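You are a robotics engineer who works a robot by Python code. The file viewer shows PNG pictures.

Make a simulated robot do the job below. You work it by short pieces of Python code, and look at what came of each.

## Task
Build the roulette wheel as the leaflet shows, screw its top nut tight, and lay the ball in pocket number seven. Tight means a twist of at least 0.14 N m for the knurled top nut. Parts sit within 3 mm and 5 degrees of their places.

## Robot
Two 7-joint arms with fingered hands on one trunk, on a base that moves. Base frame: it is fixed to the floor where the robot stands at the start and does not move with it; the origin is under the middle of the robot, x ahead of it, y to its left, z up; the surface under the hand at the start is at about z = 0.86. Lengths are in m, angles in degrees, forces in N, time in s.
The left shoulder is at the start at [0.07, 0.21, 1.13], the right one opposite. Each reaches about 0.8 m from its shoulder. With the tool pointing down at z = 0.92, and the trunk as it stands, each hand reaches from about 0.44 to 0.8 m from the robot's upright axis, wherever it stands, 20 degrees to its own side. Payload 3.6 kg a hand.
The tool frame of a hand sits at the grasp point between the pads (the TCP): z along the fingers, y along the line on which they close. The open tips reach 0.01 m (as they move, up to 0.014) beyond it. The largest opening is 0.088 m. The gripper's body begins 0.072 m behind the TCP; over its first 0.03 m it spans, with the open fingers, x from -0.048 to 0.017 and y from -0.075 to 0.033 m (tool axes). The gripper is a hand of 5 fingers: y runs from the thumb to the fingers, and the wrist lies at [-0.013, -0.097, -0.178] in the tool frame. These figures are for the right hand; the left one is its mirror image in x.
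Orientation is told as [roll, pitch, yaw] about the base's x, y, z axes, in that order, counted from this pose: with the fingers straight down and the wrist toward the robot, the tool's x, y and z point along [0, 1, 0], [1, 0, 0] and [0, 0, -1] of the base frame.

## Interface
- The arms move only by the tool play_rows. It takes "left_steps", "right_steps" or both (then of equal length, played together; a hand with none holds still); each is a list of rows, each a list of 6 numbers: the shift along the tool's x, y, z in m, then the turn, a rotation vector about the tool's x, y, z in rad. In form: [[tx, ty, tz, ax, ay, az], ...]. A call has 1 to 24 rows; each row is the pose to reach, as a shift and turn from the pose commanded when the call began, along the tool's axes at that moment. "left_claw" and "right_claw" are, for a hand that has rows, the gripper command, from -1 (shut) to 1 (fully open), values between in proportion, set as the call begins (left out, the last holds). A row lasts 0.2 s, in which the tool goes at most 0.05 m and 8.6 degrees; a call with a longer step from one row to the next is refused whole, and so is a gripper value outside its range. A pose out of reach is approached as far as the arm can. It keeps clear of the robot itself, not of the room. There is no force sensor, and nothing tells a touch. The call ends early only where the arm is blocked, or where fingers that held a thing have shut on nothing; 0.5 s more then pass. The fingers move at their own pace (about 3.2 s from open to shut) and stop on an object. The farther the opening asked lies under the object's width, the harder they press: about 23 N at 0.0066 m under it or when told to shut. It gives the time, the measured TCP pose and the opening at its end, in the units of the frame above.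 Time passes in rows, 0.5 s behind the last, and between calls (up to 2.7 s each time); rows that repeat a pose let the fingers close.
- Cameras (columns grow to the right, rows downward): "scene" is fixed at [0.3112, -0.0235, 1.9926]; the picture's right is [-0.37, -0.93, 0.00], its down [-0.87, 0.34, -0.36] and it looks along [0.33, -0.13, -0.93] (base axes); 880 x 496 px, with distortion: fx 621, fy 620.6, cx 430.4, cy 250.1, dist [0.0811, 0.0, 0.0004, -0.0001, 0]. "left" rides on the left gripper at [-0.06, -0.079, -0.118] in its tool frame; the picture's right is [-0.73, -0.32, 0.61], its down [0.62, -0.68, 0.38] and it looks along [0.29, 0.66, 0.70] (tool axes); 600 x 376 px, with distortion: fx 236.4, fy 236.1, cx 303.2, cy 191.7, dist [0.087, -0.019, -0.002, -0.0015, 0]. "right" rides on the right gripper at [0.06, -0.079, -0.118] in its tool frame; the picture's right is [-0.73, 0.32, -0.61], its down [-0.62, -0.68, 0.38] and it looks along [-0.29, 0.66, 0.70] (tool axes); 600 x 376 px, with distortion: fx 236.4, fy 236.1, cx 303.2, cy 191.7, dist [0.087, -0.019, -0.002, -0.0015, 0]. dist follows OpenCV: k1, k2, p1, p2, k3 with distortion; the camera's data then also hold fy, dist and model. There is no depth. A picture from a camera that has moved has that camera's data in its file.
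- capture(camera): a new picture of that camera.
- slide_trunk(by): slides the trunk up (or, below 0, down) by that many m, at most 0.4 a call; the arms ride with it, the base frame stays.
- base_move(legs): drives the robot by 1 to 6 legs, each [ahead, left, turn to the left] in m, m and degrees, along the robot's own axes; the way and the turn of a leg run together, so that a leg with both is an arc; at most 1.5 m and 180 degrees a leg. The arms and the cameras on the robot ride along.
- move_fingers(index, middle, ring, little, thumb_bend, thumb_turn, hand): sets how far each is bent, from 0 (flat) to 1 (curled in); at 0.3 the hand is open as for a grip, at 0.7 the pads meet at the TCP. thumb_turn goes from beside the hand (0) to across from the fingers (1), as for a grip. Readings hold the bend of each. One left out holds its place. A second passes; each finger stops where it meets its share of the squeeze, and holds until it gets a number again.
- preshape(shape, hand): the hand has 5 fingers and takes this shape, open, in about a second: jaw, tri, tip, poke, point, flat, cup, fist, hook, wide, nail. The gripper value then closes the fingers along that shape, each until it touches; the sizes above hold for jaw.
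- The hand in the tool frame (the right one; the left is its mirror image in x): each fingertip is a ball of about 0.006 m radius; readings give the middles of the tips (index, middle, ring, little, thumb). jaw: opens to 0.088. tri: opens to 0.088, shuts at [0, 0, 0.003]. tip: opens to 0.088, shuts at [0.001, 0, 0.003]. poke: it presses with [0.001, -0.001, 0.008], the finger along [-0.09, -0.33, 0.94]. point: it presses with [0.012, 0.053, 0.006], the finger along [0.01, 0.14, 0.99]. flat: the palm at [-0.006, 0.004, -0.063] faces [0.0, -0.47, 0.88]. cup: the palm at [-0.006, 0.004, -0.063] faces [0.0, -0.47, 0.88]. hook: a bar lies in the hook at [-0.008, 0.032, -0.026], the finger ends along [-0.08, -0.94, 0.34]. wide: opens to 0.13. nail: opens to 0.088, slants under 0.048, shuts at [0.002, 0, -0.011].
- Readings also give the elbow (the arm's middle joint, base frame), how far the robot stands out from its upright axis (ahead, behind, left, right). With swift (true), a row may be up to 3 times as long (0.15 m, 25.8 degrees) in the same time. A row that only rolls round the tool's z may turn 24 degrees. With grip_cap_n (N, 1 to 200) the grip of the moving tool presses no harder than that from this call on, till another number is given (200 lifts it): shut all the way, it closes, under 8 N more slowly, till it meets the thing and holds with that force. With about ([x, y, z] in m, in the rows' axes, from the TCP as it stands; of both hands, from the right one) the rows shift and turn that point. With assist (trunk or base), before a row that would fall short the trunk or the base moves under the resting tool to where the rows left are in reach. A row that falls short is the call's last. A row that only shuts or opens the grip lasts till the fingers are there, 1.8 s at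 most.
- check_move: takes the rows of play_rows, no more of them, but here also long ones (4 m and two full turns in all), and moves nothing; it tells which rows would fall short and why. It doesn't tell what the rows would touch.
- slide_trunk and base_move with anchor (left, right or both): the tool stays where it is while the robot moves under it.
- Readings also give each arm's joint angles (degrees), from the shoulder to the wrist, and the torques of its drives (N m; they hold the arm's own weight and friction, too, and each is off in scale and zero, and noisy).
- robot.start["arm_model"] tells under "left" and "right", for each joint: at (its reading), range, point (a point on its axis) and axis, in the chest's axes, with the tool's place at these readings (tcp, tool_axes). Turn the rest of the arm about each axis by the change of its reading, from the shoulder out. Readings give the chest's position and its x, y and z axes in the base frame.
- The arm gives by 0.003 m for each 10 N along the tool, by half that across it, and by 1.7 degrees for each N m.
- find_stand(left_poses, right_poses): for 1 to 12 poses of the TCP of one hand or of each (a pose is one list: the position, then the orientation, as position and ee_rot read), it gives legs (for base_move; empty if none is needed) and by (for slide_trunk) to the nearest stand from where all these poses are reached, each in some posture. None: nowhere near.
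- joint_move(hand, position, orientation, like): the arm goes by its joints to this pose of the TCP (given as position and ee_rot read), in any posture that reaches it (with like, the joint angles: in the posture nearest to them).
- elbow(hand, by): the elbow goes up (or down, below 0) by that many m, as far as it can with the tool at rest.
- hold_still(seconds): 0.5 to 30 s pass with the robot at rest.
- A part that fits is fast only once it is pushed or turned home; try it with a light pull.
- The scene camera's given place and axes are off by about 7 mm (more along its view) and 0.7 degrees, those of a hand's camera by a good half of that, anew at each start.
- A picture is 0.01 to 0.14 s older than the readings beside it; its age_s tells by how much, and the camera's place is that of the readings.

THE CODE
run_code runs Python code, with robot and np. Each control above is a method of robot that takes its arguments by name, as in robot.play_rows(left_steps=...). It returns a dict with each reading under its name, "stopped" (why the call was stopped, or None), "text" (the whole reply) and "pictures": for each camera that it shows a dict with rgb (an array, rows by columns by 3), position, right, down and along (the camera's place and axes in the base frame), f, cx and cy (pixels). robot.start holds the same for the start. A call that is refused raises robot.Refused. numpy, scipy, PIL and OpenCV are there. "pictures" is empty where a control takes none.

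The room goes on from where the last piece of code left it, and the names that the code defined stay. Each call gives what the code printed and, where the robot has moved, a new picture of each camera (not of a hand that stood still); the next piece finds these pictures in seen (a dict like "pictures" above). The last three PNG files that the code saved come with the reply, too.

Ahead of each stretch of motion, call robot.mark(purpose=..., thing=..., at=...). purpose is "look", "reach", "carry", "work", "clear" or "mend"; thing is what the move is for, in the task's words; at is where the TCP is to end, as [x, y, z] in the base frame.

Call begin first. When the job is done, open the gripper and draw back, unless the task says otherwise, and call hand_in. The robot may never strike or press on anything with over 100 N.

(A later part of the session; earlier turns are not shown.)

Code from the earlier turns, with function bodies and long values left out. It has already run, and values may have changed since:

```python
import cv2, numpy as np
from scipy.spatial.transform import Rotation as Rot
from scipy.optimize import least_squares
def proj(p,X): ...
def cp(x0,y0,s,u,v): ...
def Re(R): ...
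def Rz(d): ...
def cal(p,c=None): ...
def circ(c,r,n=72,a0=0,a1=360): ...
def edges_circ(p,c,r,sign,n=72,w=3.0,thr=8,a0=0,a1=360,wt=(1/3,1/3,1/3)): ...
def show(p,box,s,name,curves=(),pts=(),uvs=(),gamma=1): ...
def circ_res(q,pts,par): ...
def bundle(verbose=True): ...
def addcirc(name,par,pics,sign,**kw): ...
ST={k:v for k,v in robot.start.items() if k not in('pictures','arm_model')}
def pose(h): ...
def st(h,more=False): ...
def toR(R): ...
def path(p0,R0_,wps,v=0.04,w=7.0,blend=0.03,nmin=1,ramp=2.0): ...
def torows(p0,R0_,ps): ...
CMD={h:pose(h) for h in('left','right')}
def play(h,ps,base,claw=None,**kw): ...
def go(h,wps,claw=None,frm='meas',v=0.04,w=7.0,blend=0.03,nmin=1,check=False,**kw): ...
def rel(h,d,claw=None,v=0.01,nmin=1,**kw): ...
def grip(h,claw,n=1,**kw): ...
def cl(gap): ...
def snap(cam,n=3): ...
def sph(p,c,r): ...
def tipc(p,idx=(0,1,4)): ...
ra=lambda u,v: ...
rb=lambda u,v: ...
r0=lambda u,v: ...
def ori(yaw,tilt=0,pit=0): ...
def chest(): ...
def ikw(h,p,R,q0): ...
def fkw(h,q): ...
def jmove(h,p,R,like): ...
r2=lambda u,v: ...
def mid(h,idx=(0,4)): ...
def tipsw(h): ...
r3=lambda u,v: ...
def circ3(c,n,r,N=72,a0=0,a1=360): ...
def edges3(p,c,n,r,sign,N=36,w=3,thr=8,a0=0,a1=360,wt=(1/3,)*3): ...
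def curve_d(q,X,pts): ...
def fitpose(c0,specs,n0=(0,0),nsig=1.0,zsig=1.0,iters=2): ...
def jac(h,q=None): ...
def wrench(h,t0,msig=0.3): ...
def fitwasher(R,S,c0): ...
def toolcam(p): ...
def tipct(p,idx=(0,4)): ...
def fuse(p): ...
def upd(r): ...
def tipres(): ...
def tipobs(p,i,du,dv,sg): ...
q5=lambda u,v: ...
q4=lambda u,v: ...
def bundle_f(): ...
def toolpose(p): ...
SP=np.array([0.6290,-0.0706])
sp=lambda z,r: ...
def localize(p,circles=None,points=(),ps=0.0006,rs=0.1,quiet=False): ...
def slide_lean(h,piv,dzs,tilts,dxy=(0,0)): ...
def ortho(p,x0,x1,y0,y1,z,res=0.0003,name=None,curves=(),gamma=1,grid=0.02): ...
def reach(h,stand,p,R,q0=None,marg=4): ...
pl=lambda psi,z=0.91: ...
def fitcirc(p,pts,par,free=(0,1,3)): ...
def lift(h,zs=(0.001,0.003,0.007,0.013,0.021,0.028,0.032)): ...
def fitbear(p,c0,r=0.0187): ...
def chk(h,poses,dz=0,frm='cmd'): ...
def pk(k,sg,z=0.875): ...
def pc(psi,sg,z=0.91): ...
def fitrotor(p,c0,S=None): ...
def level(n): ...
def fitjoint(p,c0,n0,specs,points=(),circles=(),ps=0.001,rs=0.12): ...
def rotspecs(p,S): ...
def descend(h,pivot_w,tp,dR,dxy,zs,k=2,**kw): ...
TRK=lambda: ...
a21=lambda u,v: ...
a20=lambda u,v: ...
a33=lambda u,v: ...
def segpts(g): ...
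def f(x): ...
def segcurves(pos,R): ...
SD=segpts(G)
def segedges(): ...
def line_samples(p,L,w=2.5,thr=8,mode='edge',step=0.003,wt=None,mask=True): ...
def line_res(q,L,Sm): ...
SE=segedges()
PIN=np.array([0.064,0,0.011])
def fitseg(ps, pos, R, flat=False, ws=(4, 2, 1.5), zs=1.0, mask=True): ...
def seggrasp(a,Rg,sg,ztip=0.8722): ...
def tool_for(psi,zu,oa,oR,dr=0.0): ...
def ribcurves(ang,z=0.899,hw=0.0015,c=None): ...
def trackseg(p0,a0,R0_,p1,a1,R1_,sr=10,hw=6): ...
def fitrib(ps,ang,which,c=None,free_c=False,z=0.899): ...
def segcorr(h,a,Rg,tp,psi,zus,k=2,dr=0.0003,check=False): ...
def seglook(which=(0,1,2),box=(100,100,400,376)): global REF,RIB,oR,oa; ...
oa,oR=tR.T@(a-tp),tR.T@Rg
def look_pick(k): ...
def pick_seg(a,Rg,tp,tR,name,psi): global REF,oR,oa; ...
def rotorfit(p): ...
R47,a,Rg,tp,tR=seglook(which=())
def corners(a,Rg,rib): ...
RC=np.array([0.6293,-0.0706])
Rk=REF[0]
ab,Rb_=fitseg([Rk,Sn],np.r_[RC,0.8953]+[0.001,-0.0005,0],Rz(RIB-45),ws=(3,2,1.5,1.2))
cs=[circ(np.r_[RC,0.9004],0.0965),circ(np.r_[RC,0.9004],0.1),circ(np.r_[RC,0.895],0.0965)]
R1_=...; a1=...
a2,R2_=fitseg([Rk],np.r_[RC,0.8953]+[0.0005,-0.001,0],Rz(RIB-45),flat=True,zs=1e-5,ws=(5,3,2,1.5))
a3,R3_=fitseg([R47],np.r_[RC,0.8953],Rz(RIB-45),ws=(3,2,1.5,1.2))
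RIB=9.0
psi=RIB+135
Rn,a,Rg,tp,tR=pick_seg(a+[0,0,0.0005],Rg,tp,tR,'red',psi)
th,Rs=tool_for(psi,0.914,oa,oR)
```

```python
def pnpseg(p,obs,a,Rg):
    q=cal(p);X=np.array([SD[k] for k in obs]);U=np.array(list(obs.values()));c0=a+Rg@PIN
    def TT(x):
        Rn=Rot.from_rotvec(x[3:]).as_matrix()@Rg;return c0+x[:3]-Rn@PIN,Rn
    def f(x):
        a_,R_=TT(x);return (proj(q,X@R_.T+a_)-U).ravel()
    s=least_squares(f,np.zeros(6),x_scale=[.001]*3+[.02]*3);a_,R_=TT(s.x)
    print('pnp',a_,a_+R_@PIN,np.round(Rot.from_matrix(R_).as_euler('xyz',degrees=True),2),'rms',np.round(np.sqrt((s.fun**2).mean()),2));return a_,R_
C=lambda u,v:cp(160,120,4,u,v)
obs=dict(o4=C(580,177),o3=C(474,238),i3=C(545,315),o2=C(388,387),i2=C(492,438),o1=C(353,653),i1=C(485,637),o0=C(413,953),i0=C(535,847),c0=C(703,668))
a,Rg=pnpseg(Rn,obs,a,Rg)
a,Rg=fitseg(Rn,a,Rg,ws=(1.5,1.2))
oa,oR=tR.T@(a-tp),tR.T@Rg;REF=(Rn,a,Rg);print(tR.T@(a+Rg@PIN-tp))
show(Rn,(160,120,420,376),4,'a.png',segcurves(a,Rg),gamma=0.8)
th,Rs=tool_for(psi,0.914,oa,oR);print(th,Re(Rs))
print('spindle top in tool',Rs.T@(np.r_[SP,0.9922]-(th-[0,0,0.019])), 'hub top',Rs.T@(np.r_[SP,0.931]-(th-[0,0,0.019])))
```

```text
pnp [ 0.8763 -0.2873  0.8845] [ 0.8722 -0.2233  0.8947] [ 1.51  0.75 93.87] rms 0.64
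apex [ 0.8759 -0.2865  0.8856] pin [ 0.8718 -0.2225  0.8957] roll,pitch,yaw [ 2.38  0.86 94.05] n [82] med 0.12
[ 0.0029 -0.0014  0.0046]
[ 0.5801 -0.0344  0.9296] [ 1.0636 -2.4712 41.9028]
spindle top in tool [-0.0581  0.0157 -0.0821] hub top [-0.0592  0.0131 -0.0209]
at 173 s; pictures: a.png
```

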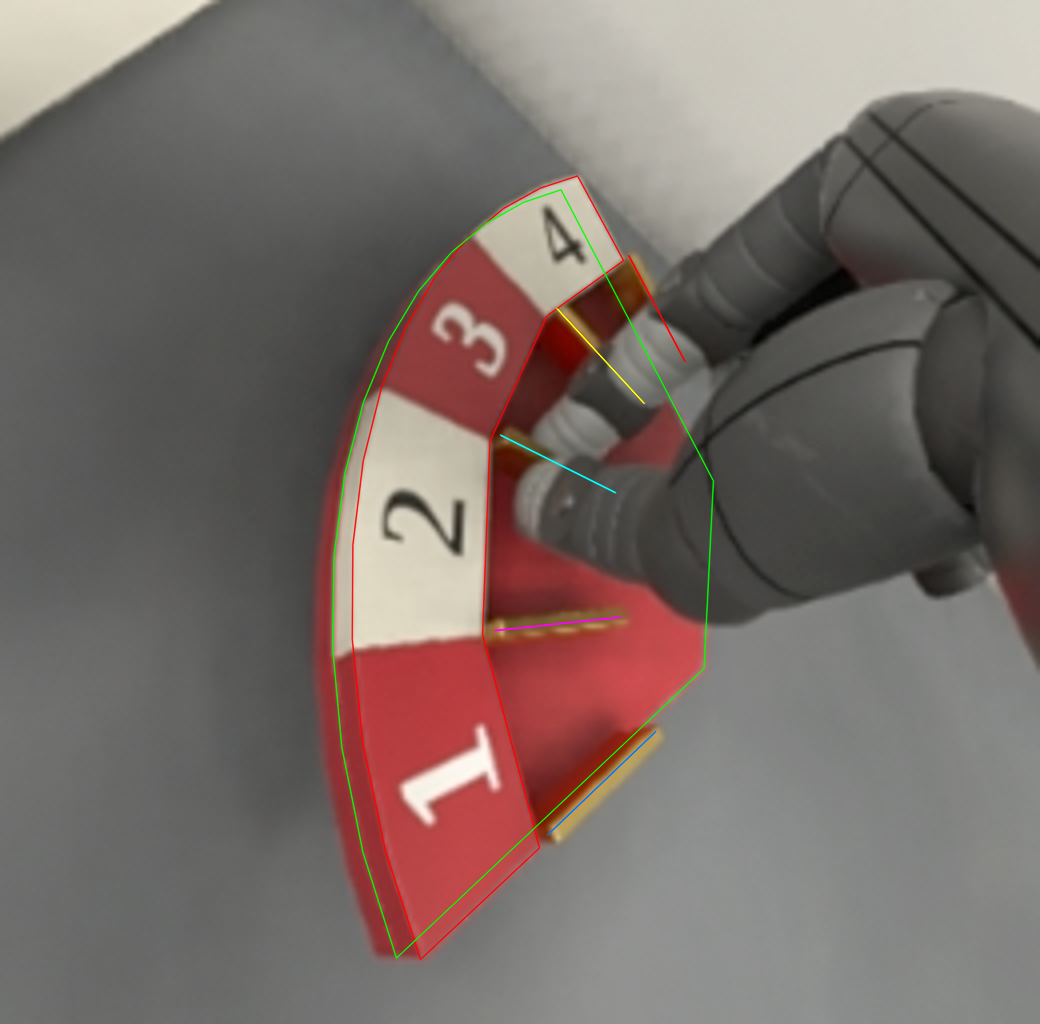

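```python
def fitseg2(ps,pos,R,flat=False,ws=(2,1.5),zs=1.0,free=True,wt=(0,1,0),mask=True):
    ps=ps if isinstance(ps,list) else [ps];c0=pos+R@PIN;x=np.zeros(6)
    def TT(x):
        Rn=Rot.from_rotvec(x[3:]).as_matrix()@R;return c0+x[:3]-Rn@PIN,Rn
    EE=[];FF=[(SD['fi%d'%i],SD['fo%d'%i]) for i in range(5)]
    for p in ps:
        cam=R.T@(cal(p)['position']-pos);E=[]
        for k,(u,v) in enumerate(SE):
            u=np.array(u);v=np.array(v)
            if k<3: E.append((u,v));continue
            m=(u+v)/2;n=np.cross(v-u,[0,0,1]);n/=np.linalg.norm(n)
            inside=np.array([0.085*m[0]/np.hypot(*m[:2]),0.085*m[1]/np.hypot(*m[:2]),m[2]]) if k in(5,6) else np.array([0.06,0,m[2]])
            if n@(inside-m)>0:n=-n
            vis=n@(cam-m)>0
            if not vis: E.append((u,v))
            elif k not in (5,6) and free: E.append((u*[1,1,0],v*[1,1,0]))
        EE.append(E)
    W=lambda x,E:[(TT(x)[0]+TT(x)[1]@u,TT(x)[0]+TT(x)[1]@v) for u,v in E]
    def W(x,E):
        a,Rn=TT(x);return [(a+Rn@u,a+Rn@v) for u,v in E]
    for w in ws:
        Sm=[line_samples(p,W(x,E),w=w,mask=mask) for p,E in zip(ps,EE)]
        Sf=[line_samples(p,W(x,FF),w=w,mode=3.0 if p['cam']!='scene' else 1.5,wt=wt,thr=10,mask=mask) for p in ps]
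        def f(x):
            r=np.concatenate([line_res(cal(p),W(x,E),s_)/0.3 for p,E,s_ in zip(ps,EE,Sm) if len(s_)]+[line_res(cal(p),W(x,FF),s_)/0.4 for p,s_ in zip(ps,Sf) if len(s_)]);r=np.sign(r)*np.sqrt(4*np.log1p(r*r/4))
            return np.r_[r,x[2]/zs,x[3:5]/(1e-4 if flat else 1)]
        s=least_squares(f,x,x_scale=[.001]*3+[.02]*3);x=s.x
    a,Rn=TT(x);e=Rot.from_matrix(Rn).as_euler('xyz',degrees=True)
    print('apex2',a,'pin',a+Rn@PIN,'rpy',np.round(e,2),'n',[len(s_) for s_ in Sm],[len(s_) for s_ in Sf],'med',round(float(np.median(np.abs(s.fun)))*.3,2))
    return a,Rn
a,Rg=pnpseg(Rn,obs,a,Rg)
a,Rg=fitseg2(Rn,a,Rg)
oa,oR=tR.T@(a-tp),tR.T@Rg;REF=(Rn,a,Rg);print(tR.T@(a+Rg@PIN-tp))
show(Rn,(160,120,420,376),4,'a.png',segcurves(a,Rg),gamma=0.8)
th,Rs=tool_for(psi,0.915,oa,oR,dr=0.002);print(th,Re(Rs))
print('spindle top in tool',Rs.T@(np.r_[SP,0.9922]-(th-[0,0,0.019])))
CMD['right']=(tp,tR)
out=Rz(psi)@[1,0,0]
wp=[(np.array([0.835,-0.235,0.97]),ori(-4)),(np.array([0.71,-0.17,1.025]),ori(15)),(np.r_[(th+0.006*out)[:2],1.025],Rs),(th,Rs)]
go('right',wp,frm='cmd',v=0.028,w=7,blend=0.025,check=True)
chk('right',wp+[(th-[0,0,0.021],Rs)])
```

```text
pnp [ 0.8763 -0.2873  0.8845] [ 0.8722 -0.2233  0.8947] [ 1.51  0.75 93.87] rms 0.64
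apex2 [ 0.8756 -0.2864  0.8865] pin [ 0.8716 -0.2223  0.8961] rpy [ 2.64  1.29 93.95] n [77] [11] med 0.12
[ 0.0031 -0.0016  0.0042]
[ 0.5788 -0.0333  0.9302] [ 1.5357 -2.6362 42.0002]
spindle top in tool [-0.0592  0.0161 -0.0819]
21 rows; every row is in reach
right fingertips at the last pose, as now bent (base frame): [[0.58, -0.028, 0.927], [0.582, -0.042, 0.978], [0.591, -0.053, 0.984], [0.597, -0.061, 0.988], [0.575, -0.037, 0.927]]
   every row is in reach
at 173 s; pictures: scene, a.png
```

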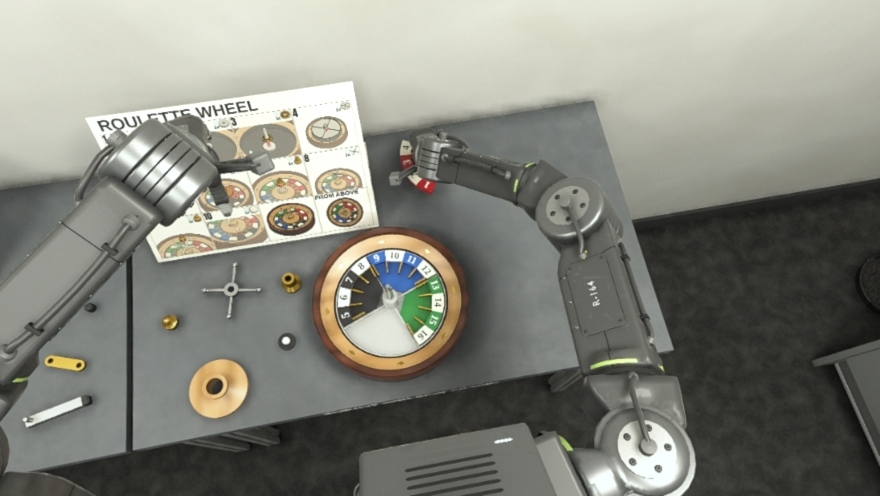

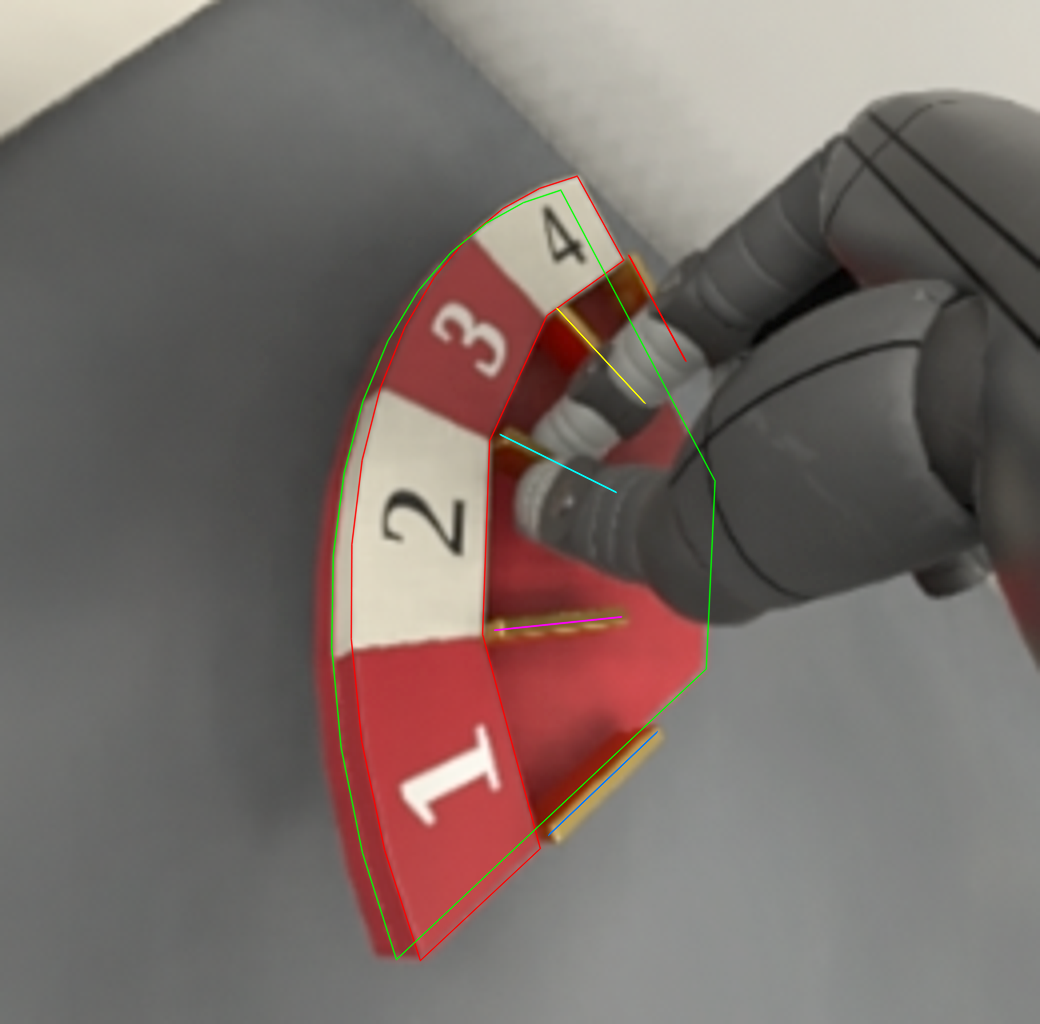

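```python
go('right',wp,frm='cmd',v=0.028,w=7,blend=0.025)
def seglook2(box=(140,100,400,376),free=True):
    global REF,oa,oR
    Rn=fuse(snap('right'));tp,tR=localize(Rn,TRK(),ps=0.001)
    a,Rg=trackseg(*REF,Rn,tp+tR@oa,tR@oR)
    a,Rg=fitseg2(Rn,a,Rg,ws=(1.5,1.2),free=free);print('pin in tool',tR.T@(a+Rg@PIN-tp),'tcp',tp)
    oa,oR=tR.T@(a-tp),tR.T@Rg;REF=(Rn,a,Rg)
    show(Rn,box,4,'a.png',segcurves(a,Rg)[:2]+ribcurves(RIB,c=RC))
    return Rn,a,Rg,tp,tR
Rn,a,Rg,tp,tR=seglook2();R50=Rn
corners(a,Rg,RIB)
```

```text
right t 177.3 [0.5789, -0.0316, 0.9306] [1.6, -2.6, 41.7] gap 0.001 q [80.9, 33.8, -119.6, 123.3, 19.7, -49.3, 80.2] tq [11.48, 0.32, 5.18, 1.73, -0.47, 0.06, 0.13]
own [ 2.04 -0.46  1.79] [-0.01  0.51 -0.01] sd [0.29 0.36 0.84] n [59] med 0.14
track n 15 score 0.56 pin [ 0.5777 -0.0311  0.926 ] [  0.62   0.97 138.87]
apex2 [ 0.6244 -0.074   0.9174] pin [ 0.5765 -0.0313  0.9274] rpy [  0.92   0.89 138.36] n [81] [11] med 0.14
pin in tool [ 0.0036 -0.0015  0.0043] tcp [ 0.5801 -0.0332  0.9317]
c0 [-32.8   2.1  22.4] 32.8 | c4 [-4.7 25.1 21.8] 25.6 | o0 [-100.2    8.8   22.4] 100.6 | o1 [-89.8  42.2  21.6] 99.2 | o2 [-66.   71.2  20.9] 97.1 | o3 [-32.8  88.8  20.4] 94.7 | o4 [ 2.  92.6 20.3] 92.6 |
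at 177 s; pictures: scene, right, a.png
```

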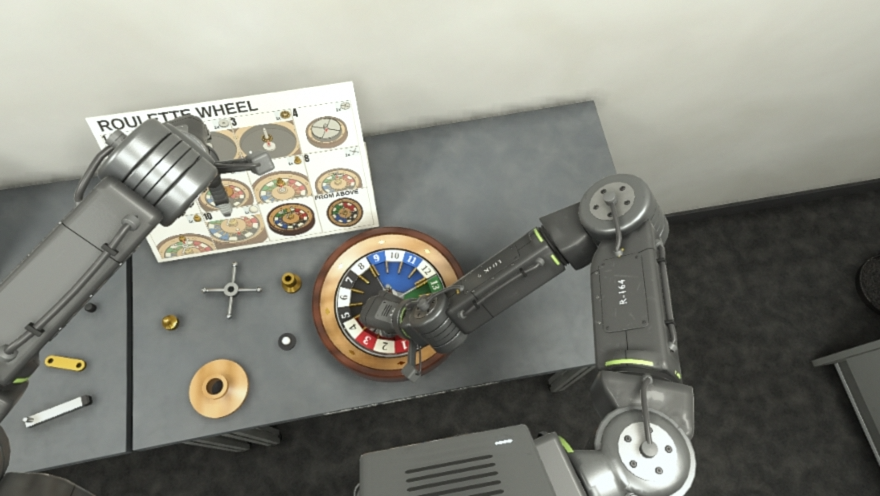

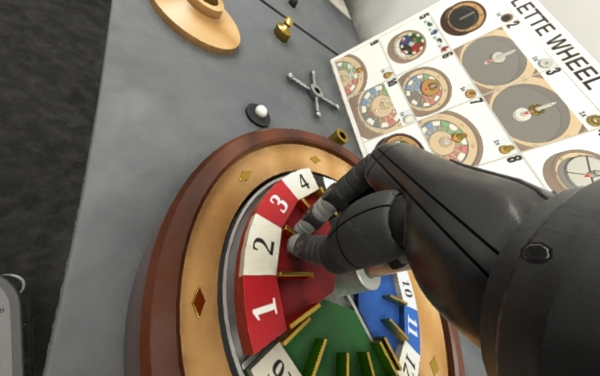

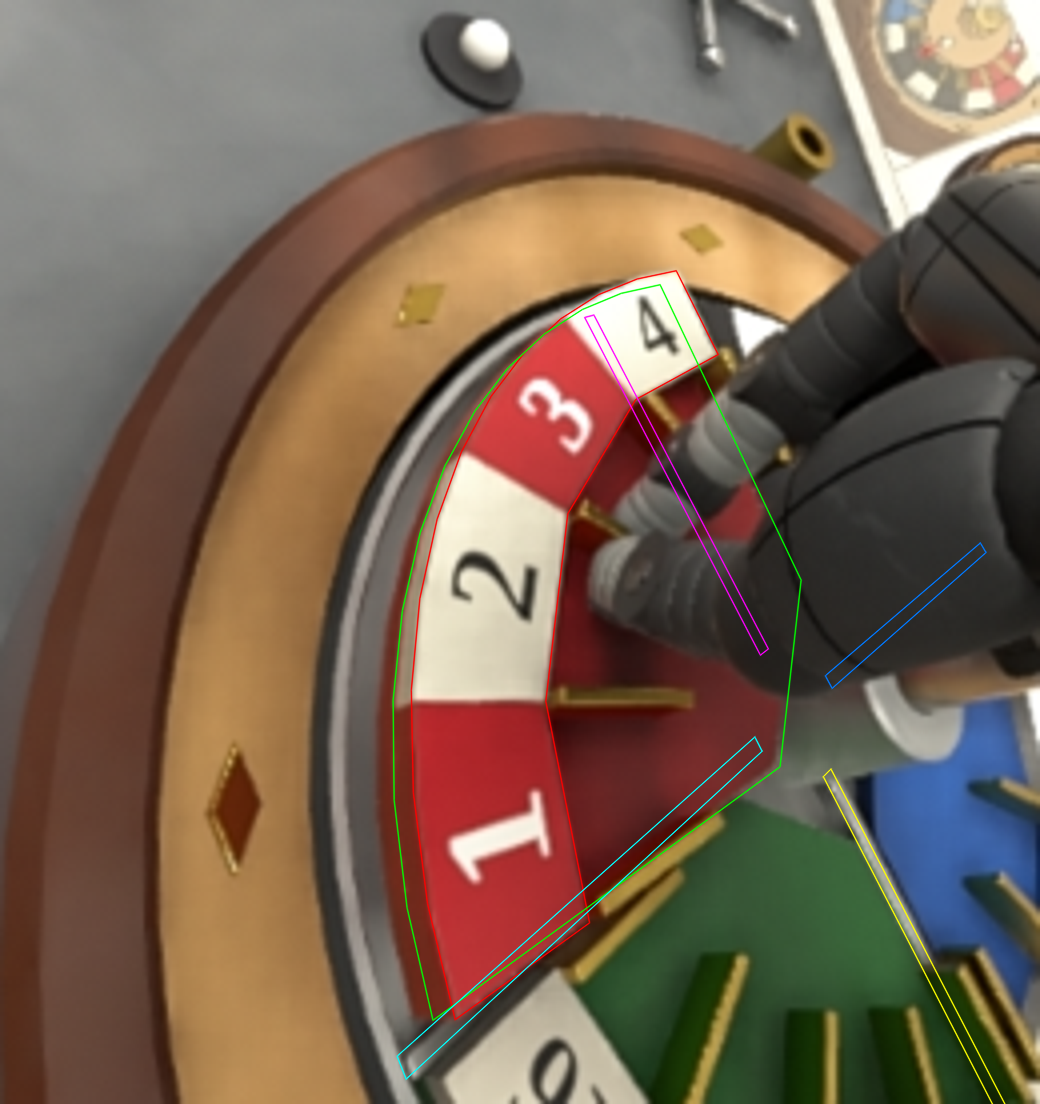

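```python
ag,Rgn=fitseg2([Rn],np.r_[RC,0.8953],Rz(RIB-135),flat=True,zs=1e-5,ws=(3,2,1.5),free=False,wt=(1,0,0))
Sn=snap('scene')
fitseg2([Sn],a,Rg,flat=True,zs=1e-5,ws=(2,1.5),free=False)
show(Rn,(200,250,420,376),5,'a.png',segcurves(ag,Rgn))
show(Sn,(320,260,440,380),8,'c.png',segcurves(a,Rg)[:1])
```

```text
apex2 [ 0.6294 -0.0711  0.8953] pin [ 0.5921 -0.1231  0.9063] rpy [  -0.    -0.  -125.7] n [24] [28] med 0.19
apex2 [ 0.6243 -0.0744  0.9174] pin [ 0.5765 -0.0315  0.9274] rpy [  0.92   0.89 138.24] n [52] [9] med 0.1
at 177 s; pictures: a.png, c.png
```

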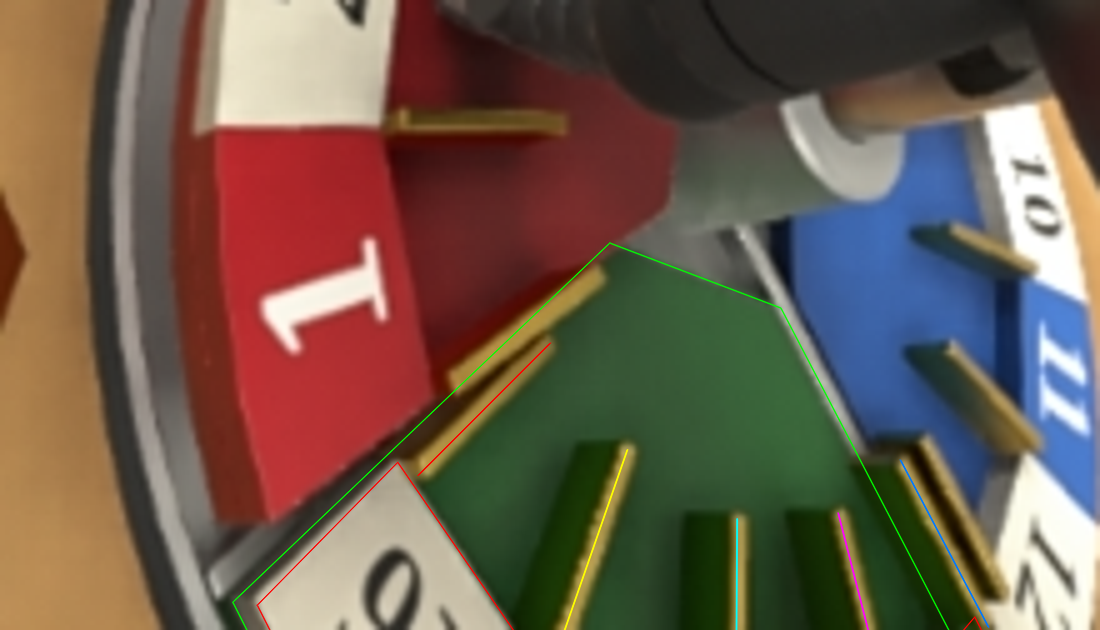

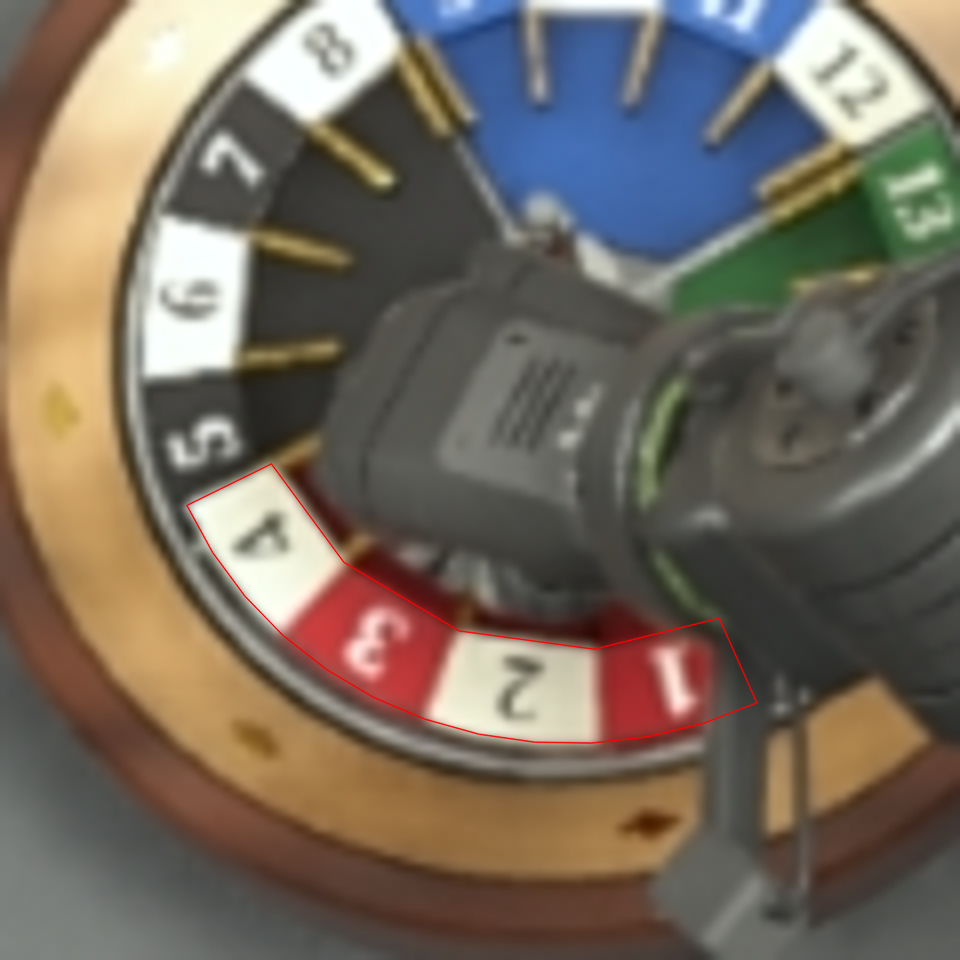

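```python
segcorr('right',a,Rg,tp,psi,(0.915,0.913,0.910,0.906,0.9035),dr=0.0006)
Rn,a,Rg,tp,tR=seglook2(free=False);R51=Rn
corners(a,Rg,RIB)
Sn=snap('scene')
a_,R_=fitseg2([Sn],a,Rg,flat=True,zs=1e-5,ws=(2,1.5),free=False);corners(a_,R_,RIB)
ag,Rgn=fitseg2([Rn],np.r_[RC,0.8953],Rz(RIB-135),flat=True,zs=1e-5,ws=(3,2,1.5),free=False,wt=(1,0,0))
```

```text
dxy mm [ 0.5  -1.36] rot [1.28 0.11 5.65]
right t 179.5 [0.5813, -0.0338, 0.917] [2.6, -3.4, 47.4] gap 0.0012 q [80.8, 34.2, -121.9, 119.8, 18.2, -40.6, 76.9] tq [12.44, -0.26, 5.08, 1.12, -0.29, 0.28, 0.03]
own [ 1.42  0.54 -0.3 ] [0.17 0.06 0.01] sd [0.15 0.38 0.45] n [50] med 0.12
track n 16 score 0.75 pin [ 0.5791 -0.0312  0.9122] [ -0.61  -0.18 145.29]
apex2 [ 0.631  -0.0683  0.9039] pin [ 0.5785 -0.0312  0.9132] rpy [  0.07   1.47 144.81] n [51] [11] med 0.15
pin in tool [ 0.0038 -0.0017  0.0036] tcp [ 0.5824 -0.0329  0.9167]
c0 [-25.7   3.6   8.3] 25.9 | c4 [-0.3 29.7  8.3] 29.7 | o0 [-93.4   2.7   7.2] 93.5 | o1 [-86.8  37.    6.6] 94.4 | o2 [-66.4  68.6   6.4] 95.5 | o3 [-35.5  89.8   6.6] 96.6 | o4 [-1.3 97.4  7. ] 97.5 | 
apex2 [ 0.6309 -0.0692  0.9039] pin [ 0.5786 -0.0319  0.9132] rpy [  0.07   1.47 144.54] n [52] [12] med 0.09
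c0 [-25.9   2.9   8.3] 26.1 | c4 [-0.4 28.8  8.3] 28.8 | o0 [-93.7   2.2   7.2] 93.7 | o1 [-86.8  36.5   6.6] 94.2 | o2 [-66.3  68.    6.4] 95.0 | o3 [-35.3  89.1   6.6] 95.8 | o4 [-1.1 96.6  7. ] 96.6 | 
apex2 [ 0.6292 -0.0705  0.8953] pin [ 0.5915 -0.1223  0.9063] rpy [  -0.     -0.   -126.03] n [22] [14] med 0.08
at 179 s; pictures: scene, right, a.png
```

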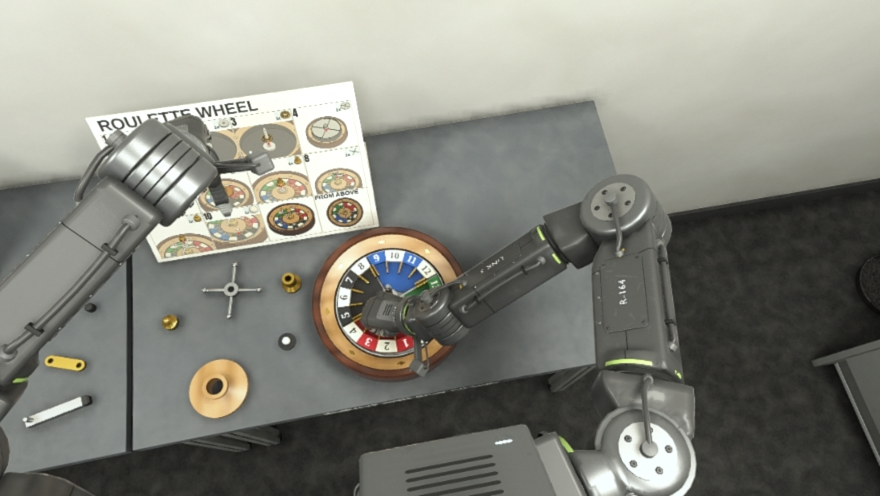

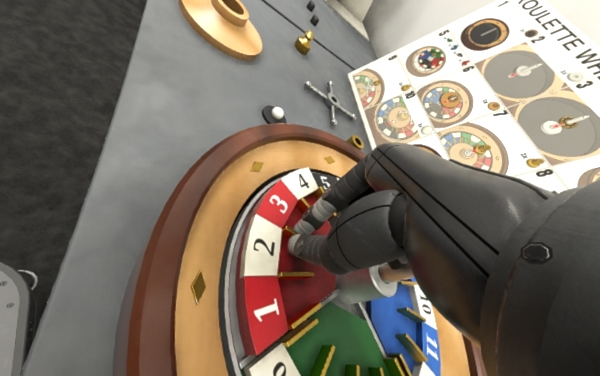

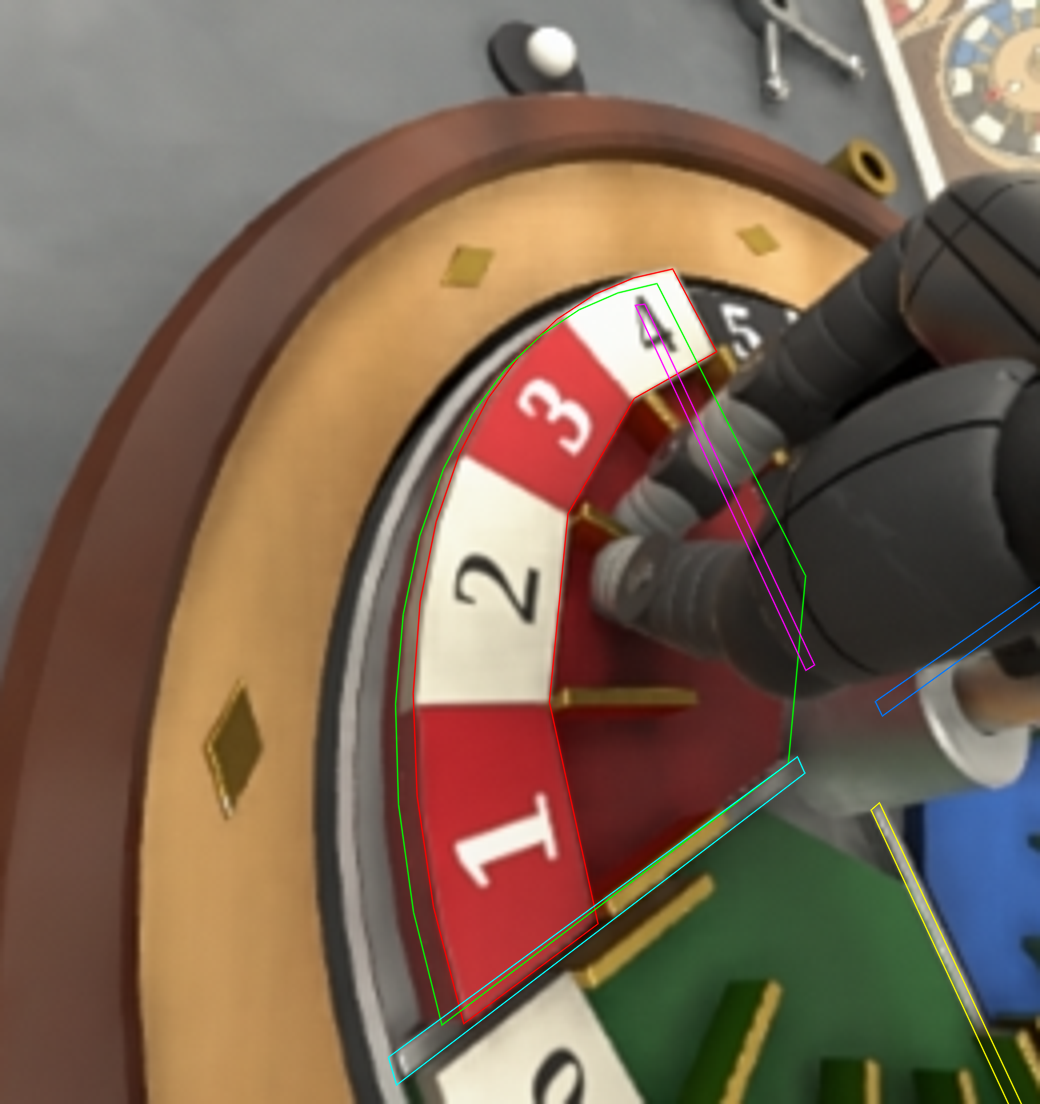

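```python
Rm=Rot.from_euler('xyz',[-0.1,0.8,144.7],degrees=True).as_matrix();am=np.array([0.5786,-0.0315,0.9129])-Rm@PIN
tq0=np.array(ST['right_joint torques'])
segcorr('right',am,Rm,tp,psi,(0.9022,0.9015,0.900,0.898,0.8955,0.8943),k=1,dr=0.0006)
wrench('right',tq0)
Rn,a,Rg,tp,tR=seglook2(free=False);R52=Rn
corners(a,Rg,RIB)
Sn=snap('scene')
a_,R_=fitseg2([Sn],a,Rg,flat=True,zs=1e-5,ws=(2,1.5),free=False);corners(a_,R_,RIB)
ag,Rgn=fitseg2([Rn],np.r_[RC,0.8953],Rz(RIB-135),flat=True,zs=1e-5,ws=(3,2,1.5),free=False,wt=(1,0,0))
show(Rn,(200,150,400,376),5,'b.png')
```

```text
dxy mm [-1.56 -1.13] rot [ 0.39  0.71 -0.7 ]
right t 180.9 [0.5788, -0.0341, 0.9127] [3.2, -3.2, 46.7] gap 0.0016 q [79.7, 34.6, -121.7, 119.4, 17.8, -40.4, 77.2] tq [9.86, 0.13, 2.78, 0.32, 0.13, -0.09, -0.01]
F [0.5 0.1 6.8] M [0.025 0.08  0.103] res [ 1.1 -0.5 -0.7 -0.1 -0.   0.2  0.2]
own [ 0.51 -0.32  0.43] [-0.28 -0.04 -0.01] sd [0.16 0.36 0.43] n [44] med 0.12
track n 15 score 0.71 pin [ 0.5762 -0.0333  0.9094] [  2.64   4.33 144.86]
apex2 [ 0.6288 -0.0712  0.9035] pin [ 0.5763 -0.0335  0.9095] rpy [  2.76   4.47 144.77] n [44] [11] med 0.15
pin in tool [ 0.0032 -0.001   0.0038] tcp [ 0.5793 -0.0352  0.9131]
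c0 [-28.3   1.1   7.8] 28.3 | c4 [-2.8 27.   6. ] 27.1 | o0 [-96.    0.3   6.3] 96.0 | o1 [-89.2  34.5   3.4] 95.7 | o2 [-68.8  65.9   1.1] 95.2 | o3 [-37.7  87.   -0.1] 94.8 | o4 [-3.6 94.5 -0. ] 94.6 | 
apex2 [ 0.6291 -0.0715  0.9035] pin [ 0.5766 -0.0337  0.9095] rpy [  2.76   4.47 144.69] n [41] [12] med 0.09
c0 [-28.    0.8   7.8] 28.0 | c4 [-2.6 26.7  6. ] 26.8 | o0 [-95.8   0.1   6.3] 95.8 | o1 [-89.   34.3   3.4] 95.4 | o2 [-68.5  65.6   1.1] 94.8 | o3 [-37.4  86.7  -0.1] 94.4 | o4 [-3.2 94.2 -0. ] 94.3 | 
apex2 [ 0.6289 -0.0699  0.8953] pin [ 0.5924 -0.1225  0.9063] rpy [   0.      0.   -124.72] n [24] [12] med 0.26
at 181 s; pictures: scene, right, a.png, b.png
```

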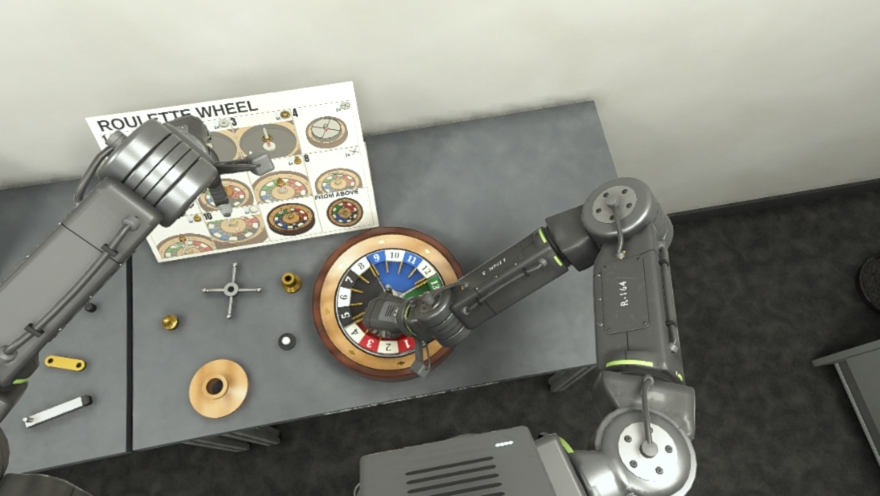

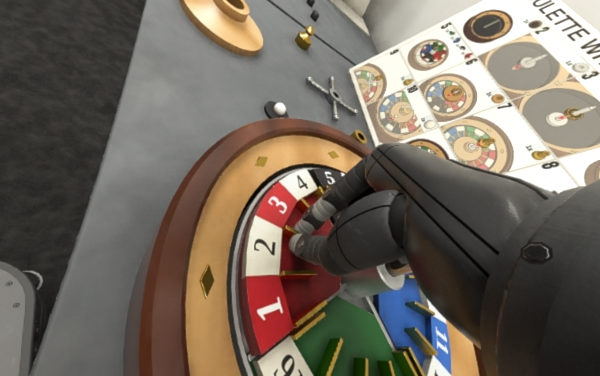

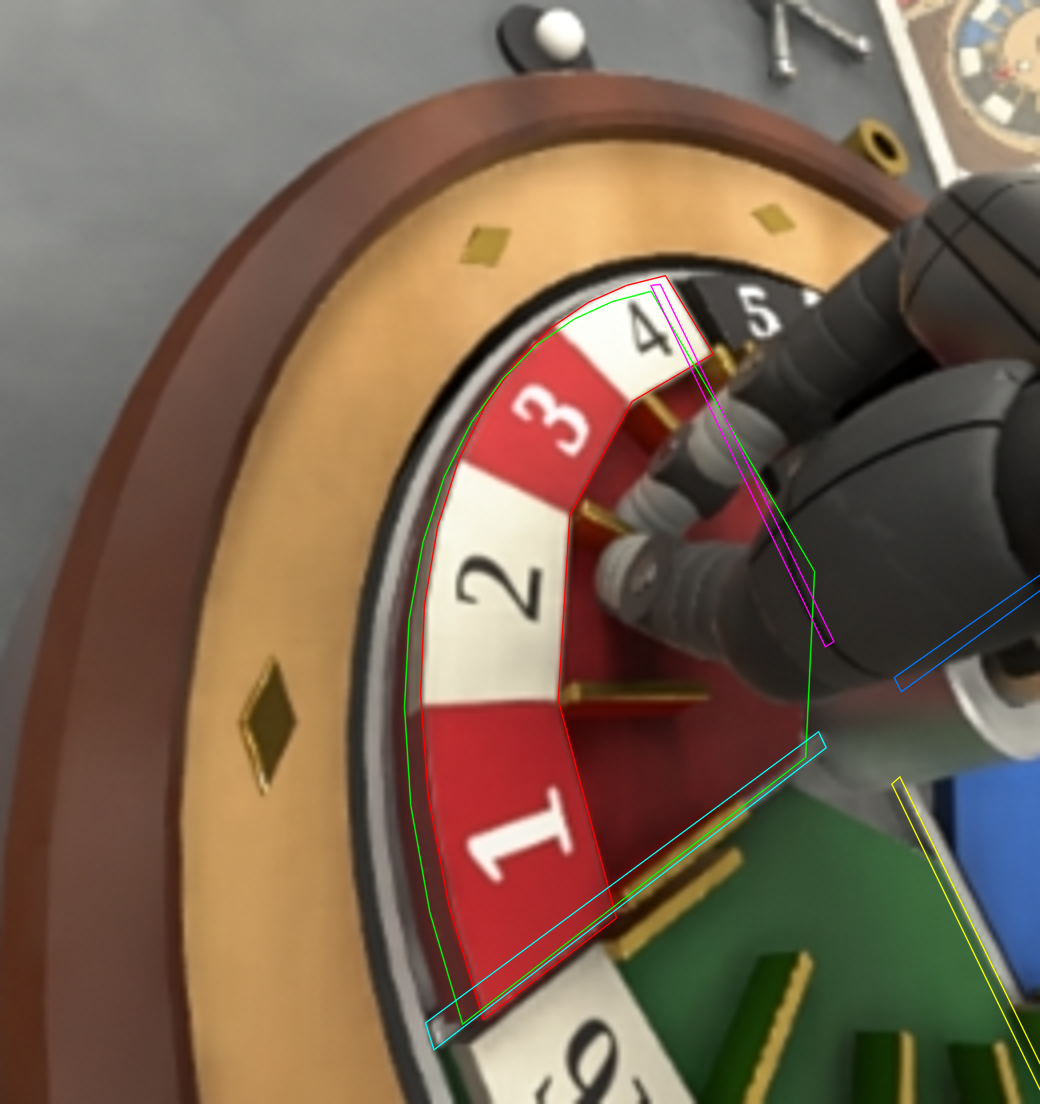

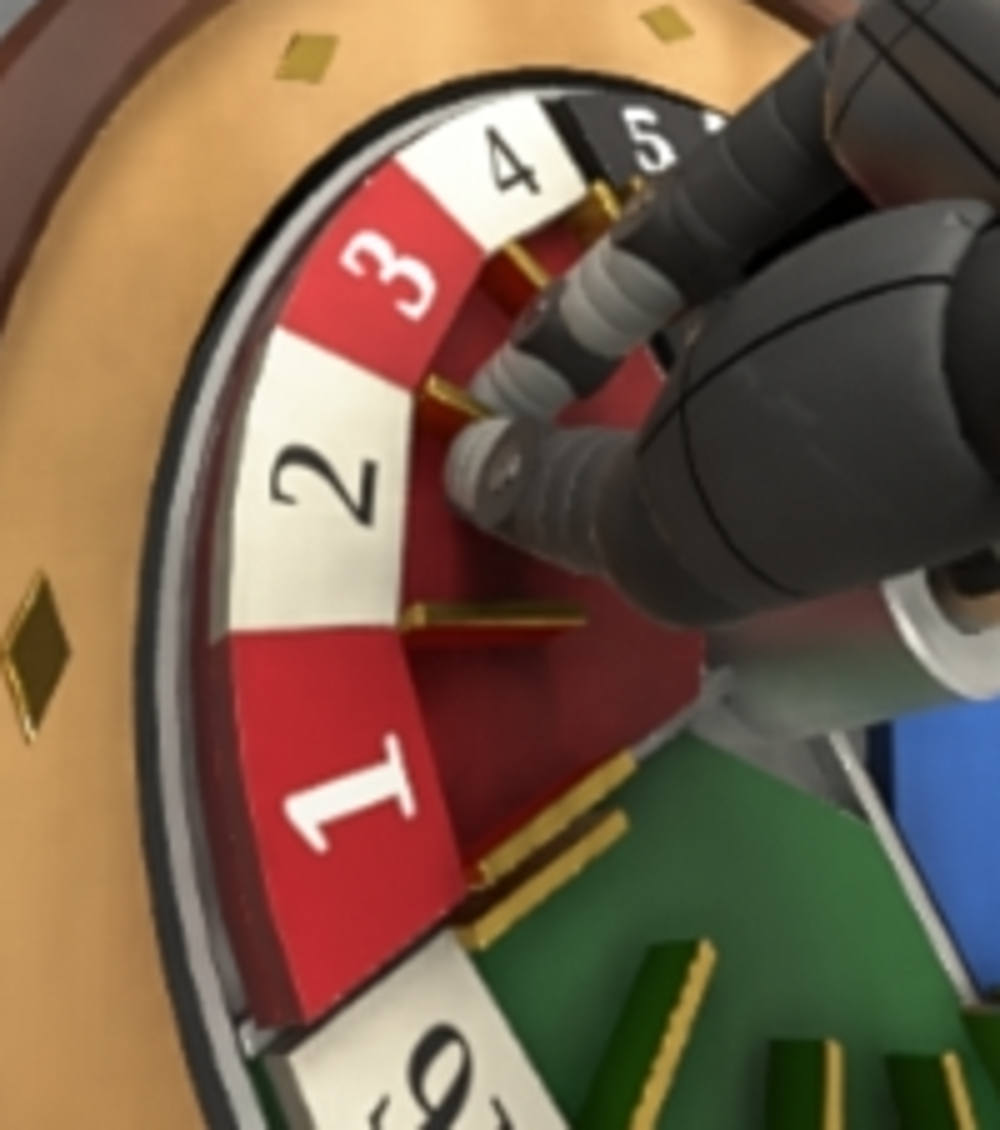

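```python
print(fitrib(Sn,RIB,(0,3),c=RC))
fitseg2([Sn],np.r_[RC,0.8953],Rz(RIB+45),flat=True,zs=1e-5,ws=(2,1.5),free=False,wt=(1,0,0))
fitseg2([Sn],np.r_[RC,0.8953],Rz(RIB-45),flat=True,zs=1e-5,ws=(2,1.5),free=False,wt=(1,0,0))
robot.mark(purpose="mend", thing="red segment", at=[0.5788,-0.0328,0.9095])
u=Rz(RIB+90)@[1,0,0];p,R=CMD['right']
play('right',[(p+[0,0,0.003],R),(p+[0,0,0.005]+0.0003*u,R),(p+[0,0,0.0052]+0.0017*u,R)],CMD['right']);st('right')
wrench('right',tq0)
Rn,a,Rg,tp,tR=seglook2(free=False);R53=Rn
corners(a,Rg,RIB)
Sn=snap('scene')
a_,R_=fitseg2([Sn],a,Rg,flat=True,zs=1e-5,ws=(2,1.5),free=False);corners(a_,R_,RIB)
ag,Rgn=fitseg2([Rn],np.r_[RC,0.8953],Rz(RIB-135),flat=True,zs=1e-5,ws=(3,2,1.5),free=False,wt=(1,0,0))
print(fitrib(Sn,RIB,(0,3),c=RC))
show(Rn,(200,150,400,376),5,'b.png')
```

```text
rib 9.11 [ 0.6294 -0.0708] [44]
9.114554534028303
apex2 [ 0.6295 -0.0702  0.8953] pin [ 0.6689 -0.0198  0.9063] rpy [-0. -0. 52.] n [57] [40] med 0.15
apex2 [ 0.6315 -0.0725  0.8953] pin [ 0.683  -0.1104  0.9063] rpy [  0.    -0.   -36.34] n [54] [40] med 0.14
right t 181.9 [0.5794, -0.0328, 0.9142] [3.3, -3.2, 46.6] gap 0.0022 q [79.9, 34.3, -121.5, 119.6, 18.2, -40.8, 77.1] tq [11.07, -0.32, 5.23, 2.1, -0.41, 0.27, 0.11]
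F [ 3.4 -0.4 -0.2] M [-0.103  0.706  0.434] res [ 3.4 -1.4 -1.7 -0.6  0.6  0.7  0.1]
own [ 1.31 -0.27 -1.47] [ 0.17  0.05 -0.01] sd [0.15 0.37 0.46] n [47] med 0.13
track n 15 score 0.73 pin [ 0.5773 -0.0319  0.9093] [  1.81   3.52 143.55]
apex2 [ 0.6287 -0.0698  0.9015] pin [ 0.5767 -0.0317  0.9095] rpy [  1.39   2.64 143.97] n [50] [11] med 0.14
pin in tool [ 0.0034 -0.0019  0.0034] tcp [ 0.5805 -0.0329  0.9129]
c0 [-28.2   2.9   6. ] 28.3 | c4 [-2.4 28.6  5.1] 28.7 | o0 [-95.9   3.    4.9] 96.0 | o1 [-88.8  37.2   3.3] 96.2 | o2 [-67.9  68.4   2.1] 96.4 | o3 [-36.6  89.2   1.6] 96.4 | o4 [-2.4 96.3  1.7] 96.3 | 
apex2 [ 0.6288 -0.0708  0.9015] pin [ 0.5769 -0.0326  0.9095] rpy [  1.39   2.64 143.89] n [51] [11] med 0.1
c0 [-28.2   1.9   6. ] 28.2 | c4 [-2.4 27.6  5.1] 27.7 | o0 [-95.9   2.1   4.9] 96.0 | o1 [-88.7  36.3   3.3] 95.8 | o2 [-67.8  67.5   2.1] 95.7 | o3 [-36.5  88.2   1.6] 95.5 | o4 [-2.2 95.3  1.7] 95.3 | 
apex2 [ 0.6297 -0.0714  0.8953] pin [ 0.5911 -0.1225  0.9063] rpy [  -0.     -0.   -127.05] n [22] [15] med 0.14
rib 9.01 [ 0.6294 -0.0708] [45]
9.014802514397656
at 182 s; pictures: scene, a.png, b.png
```

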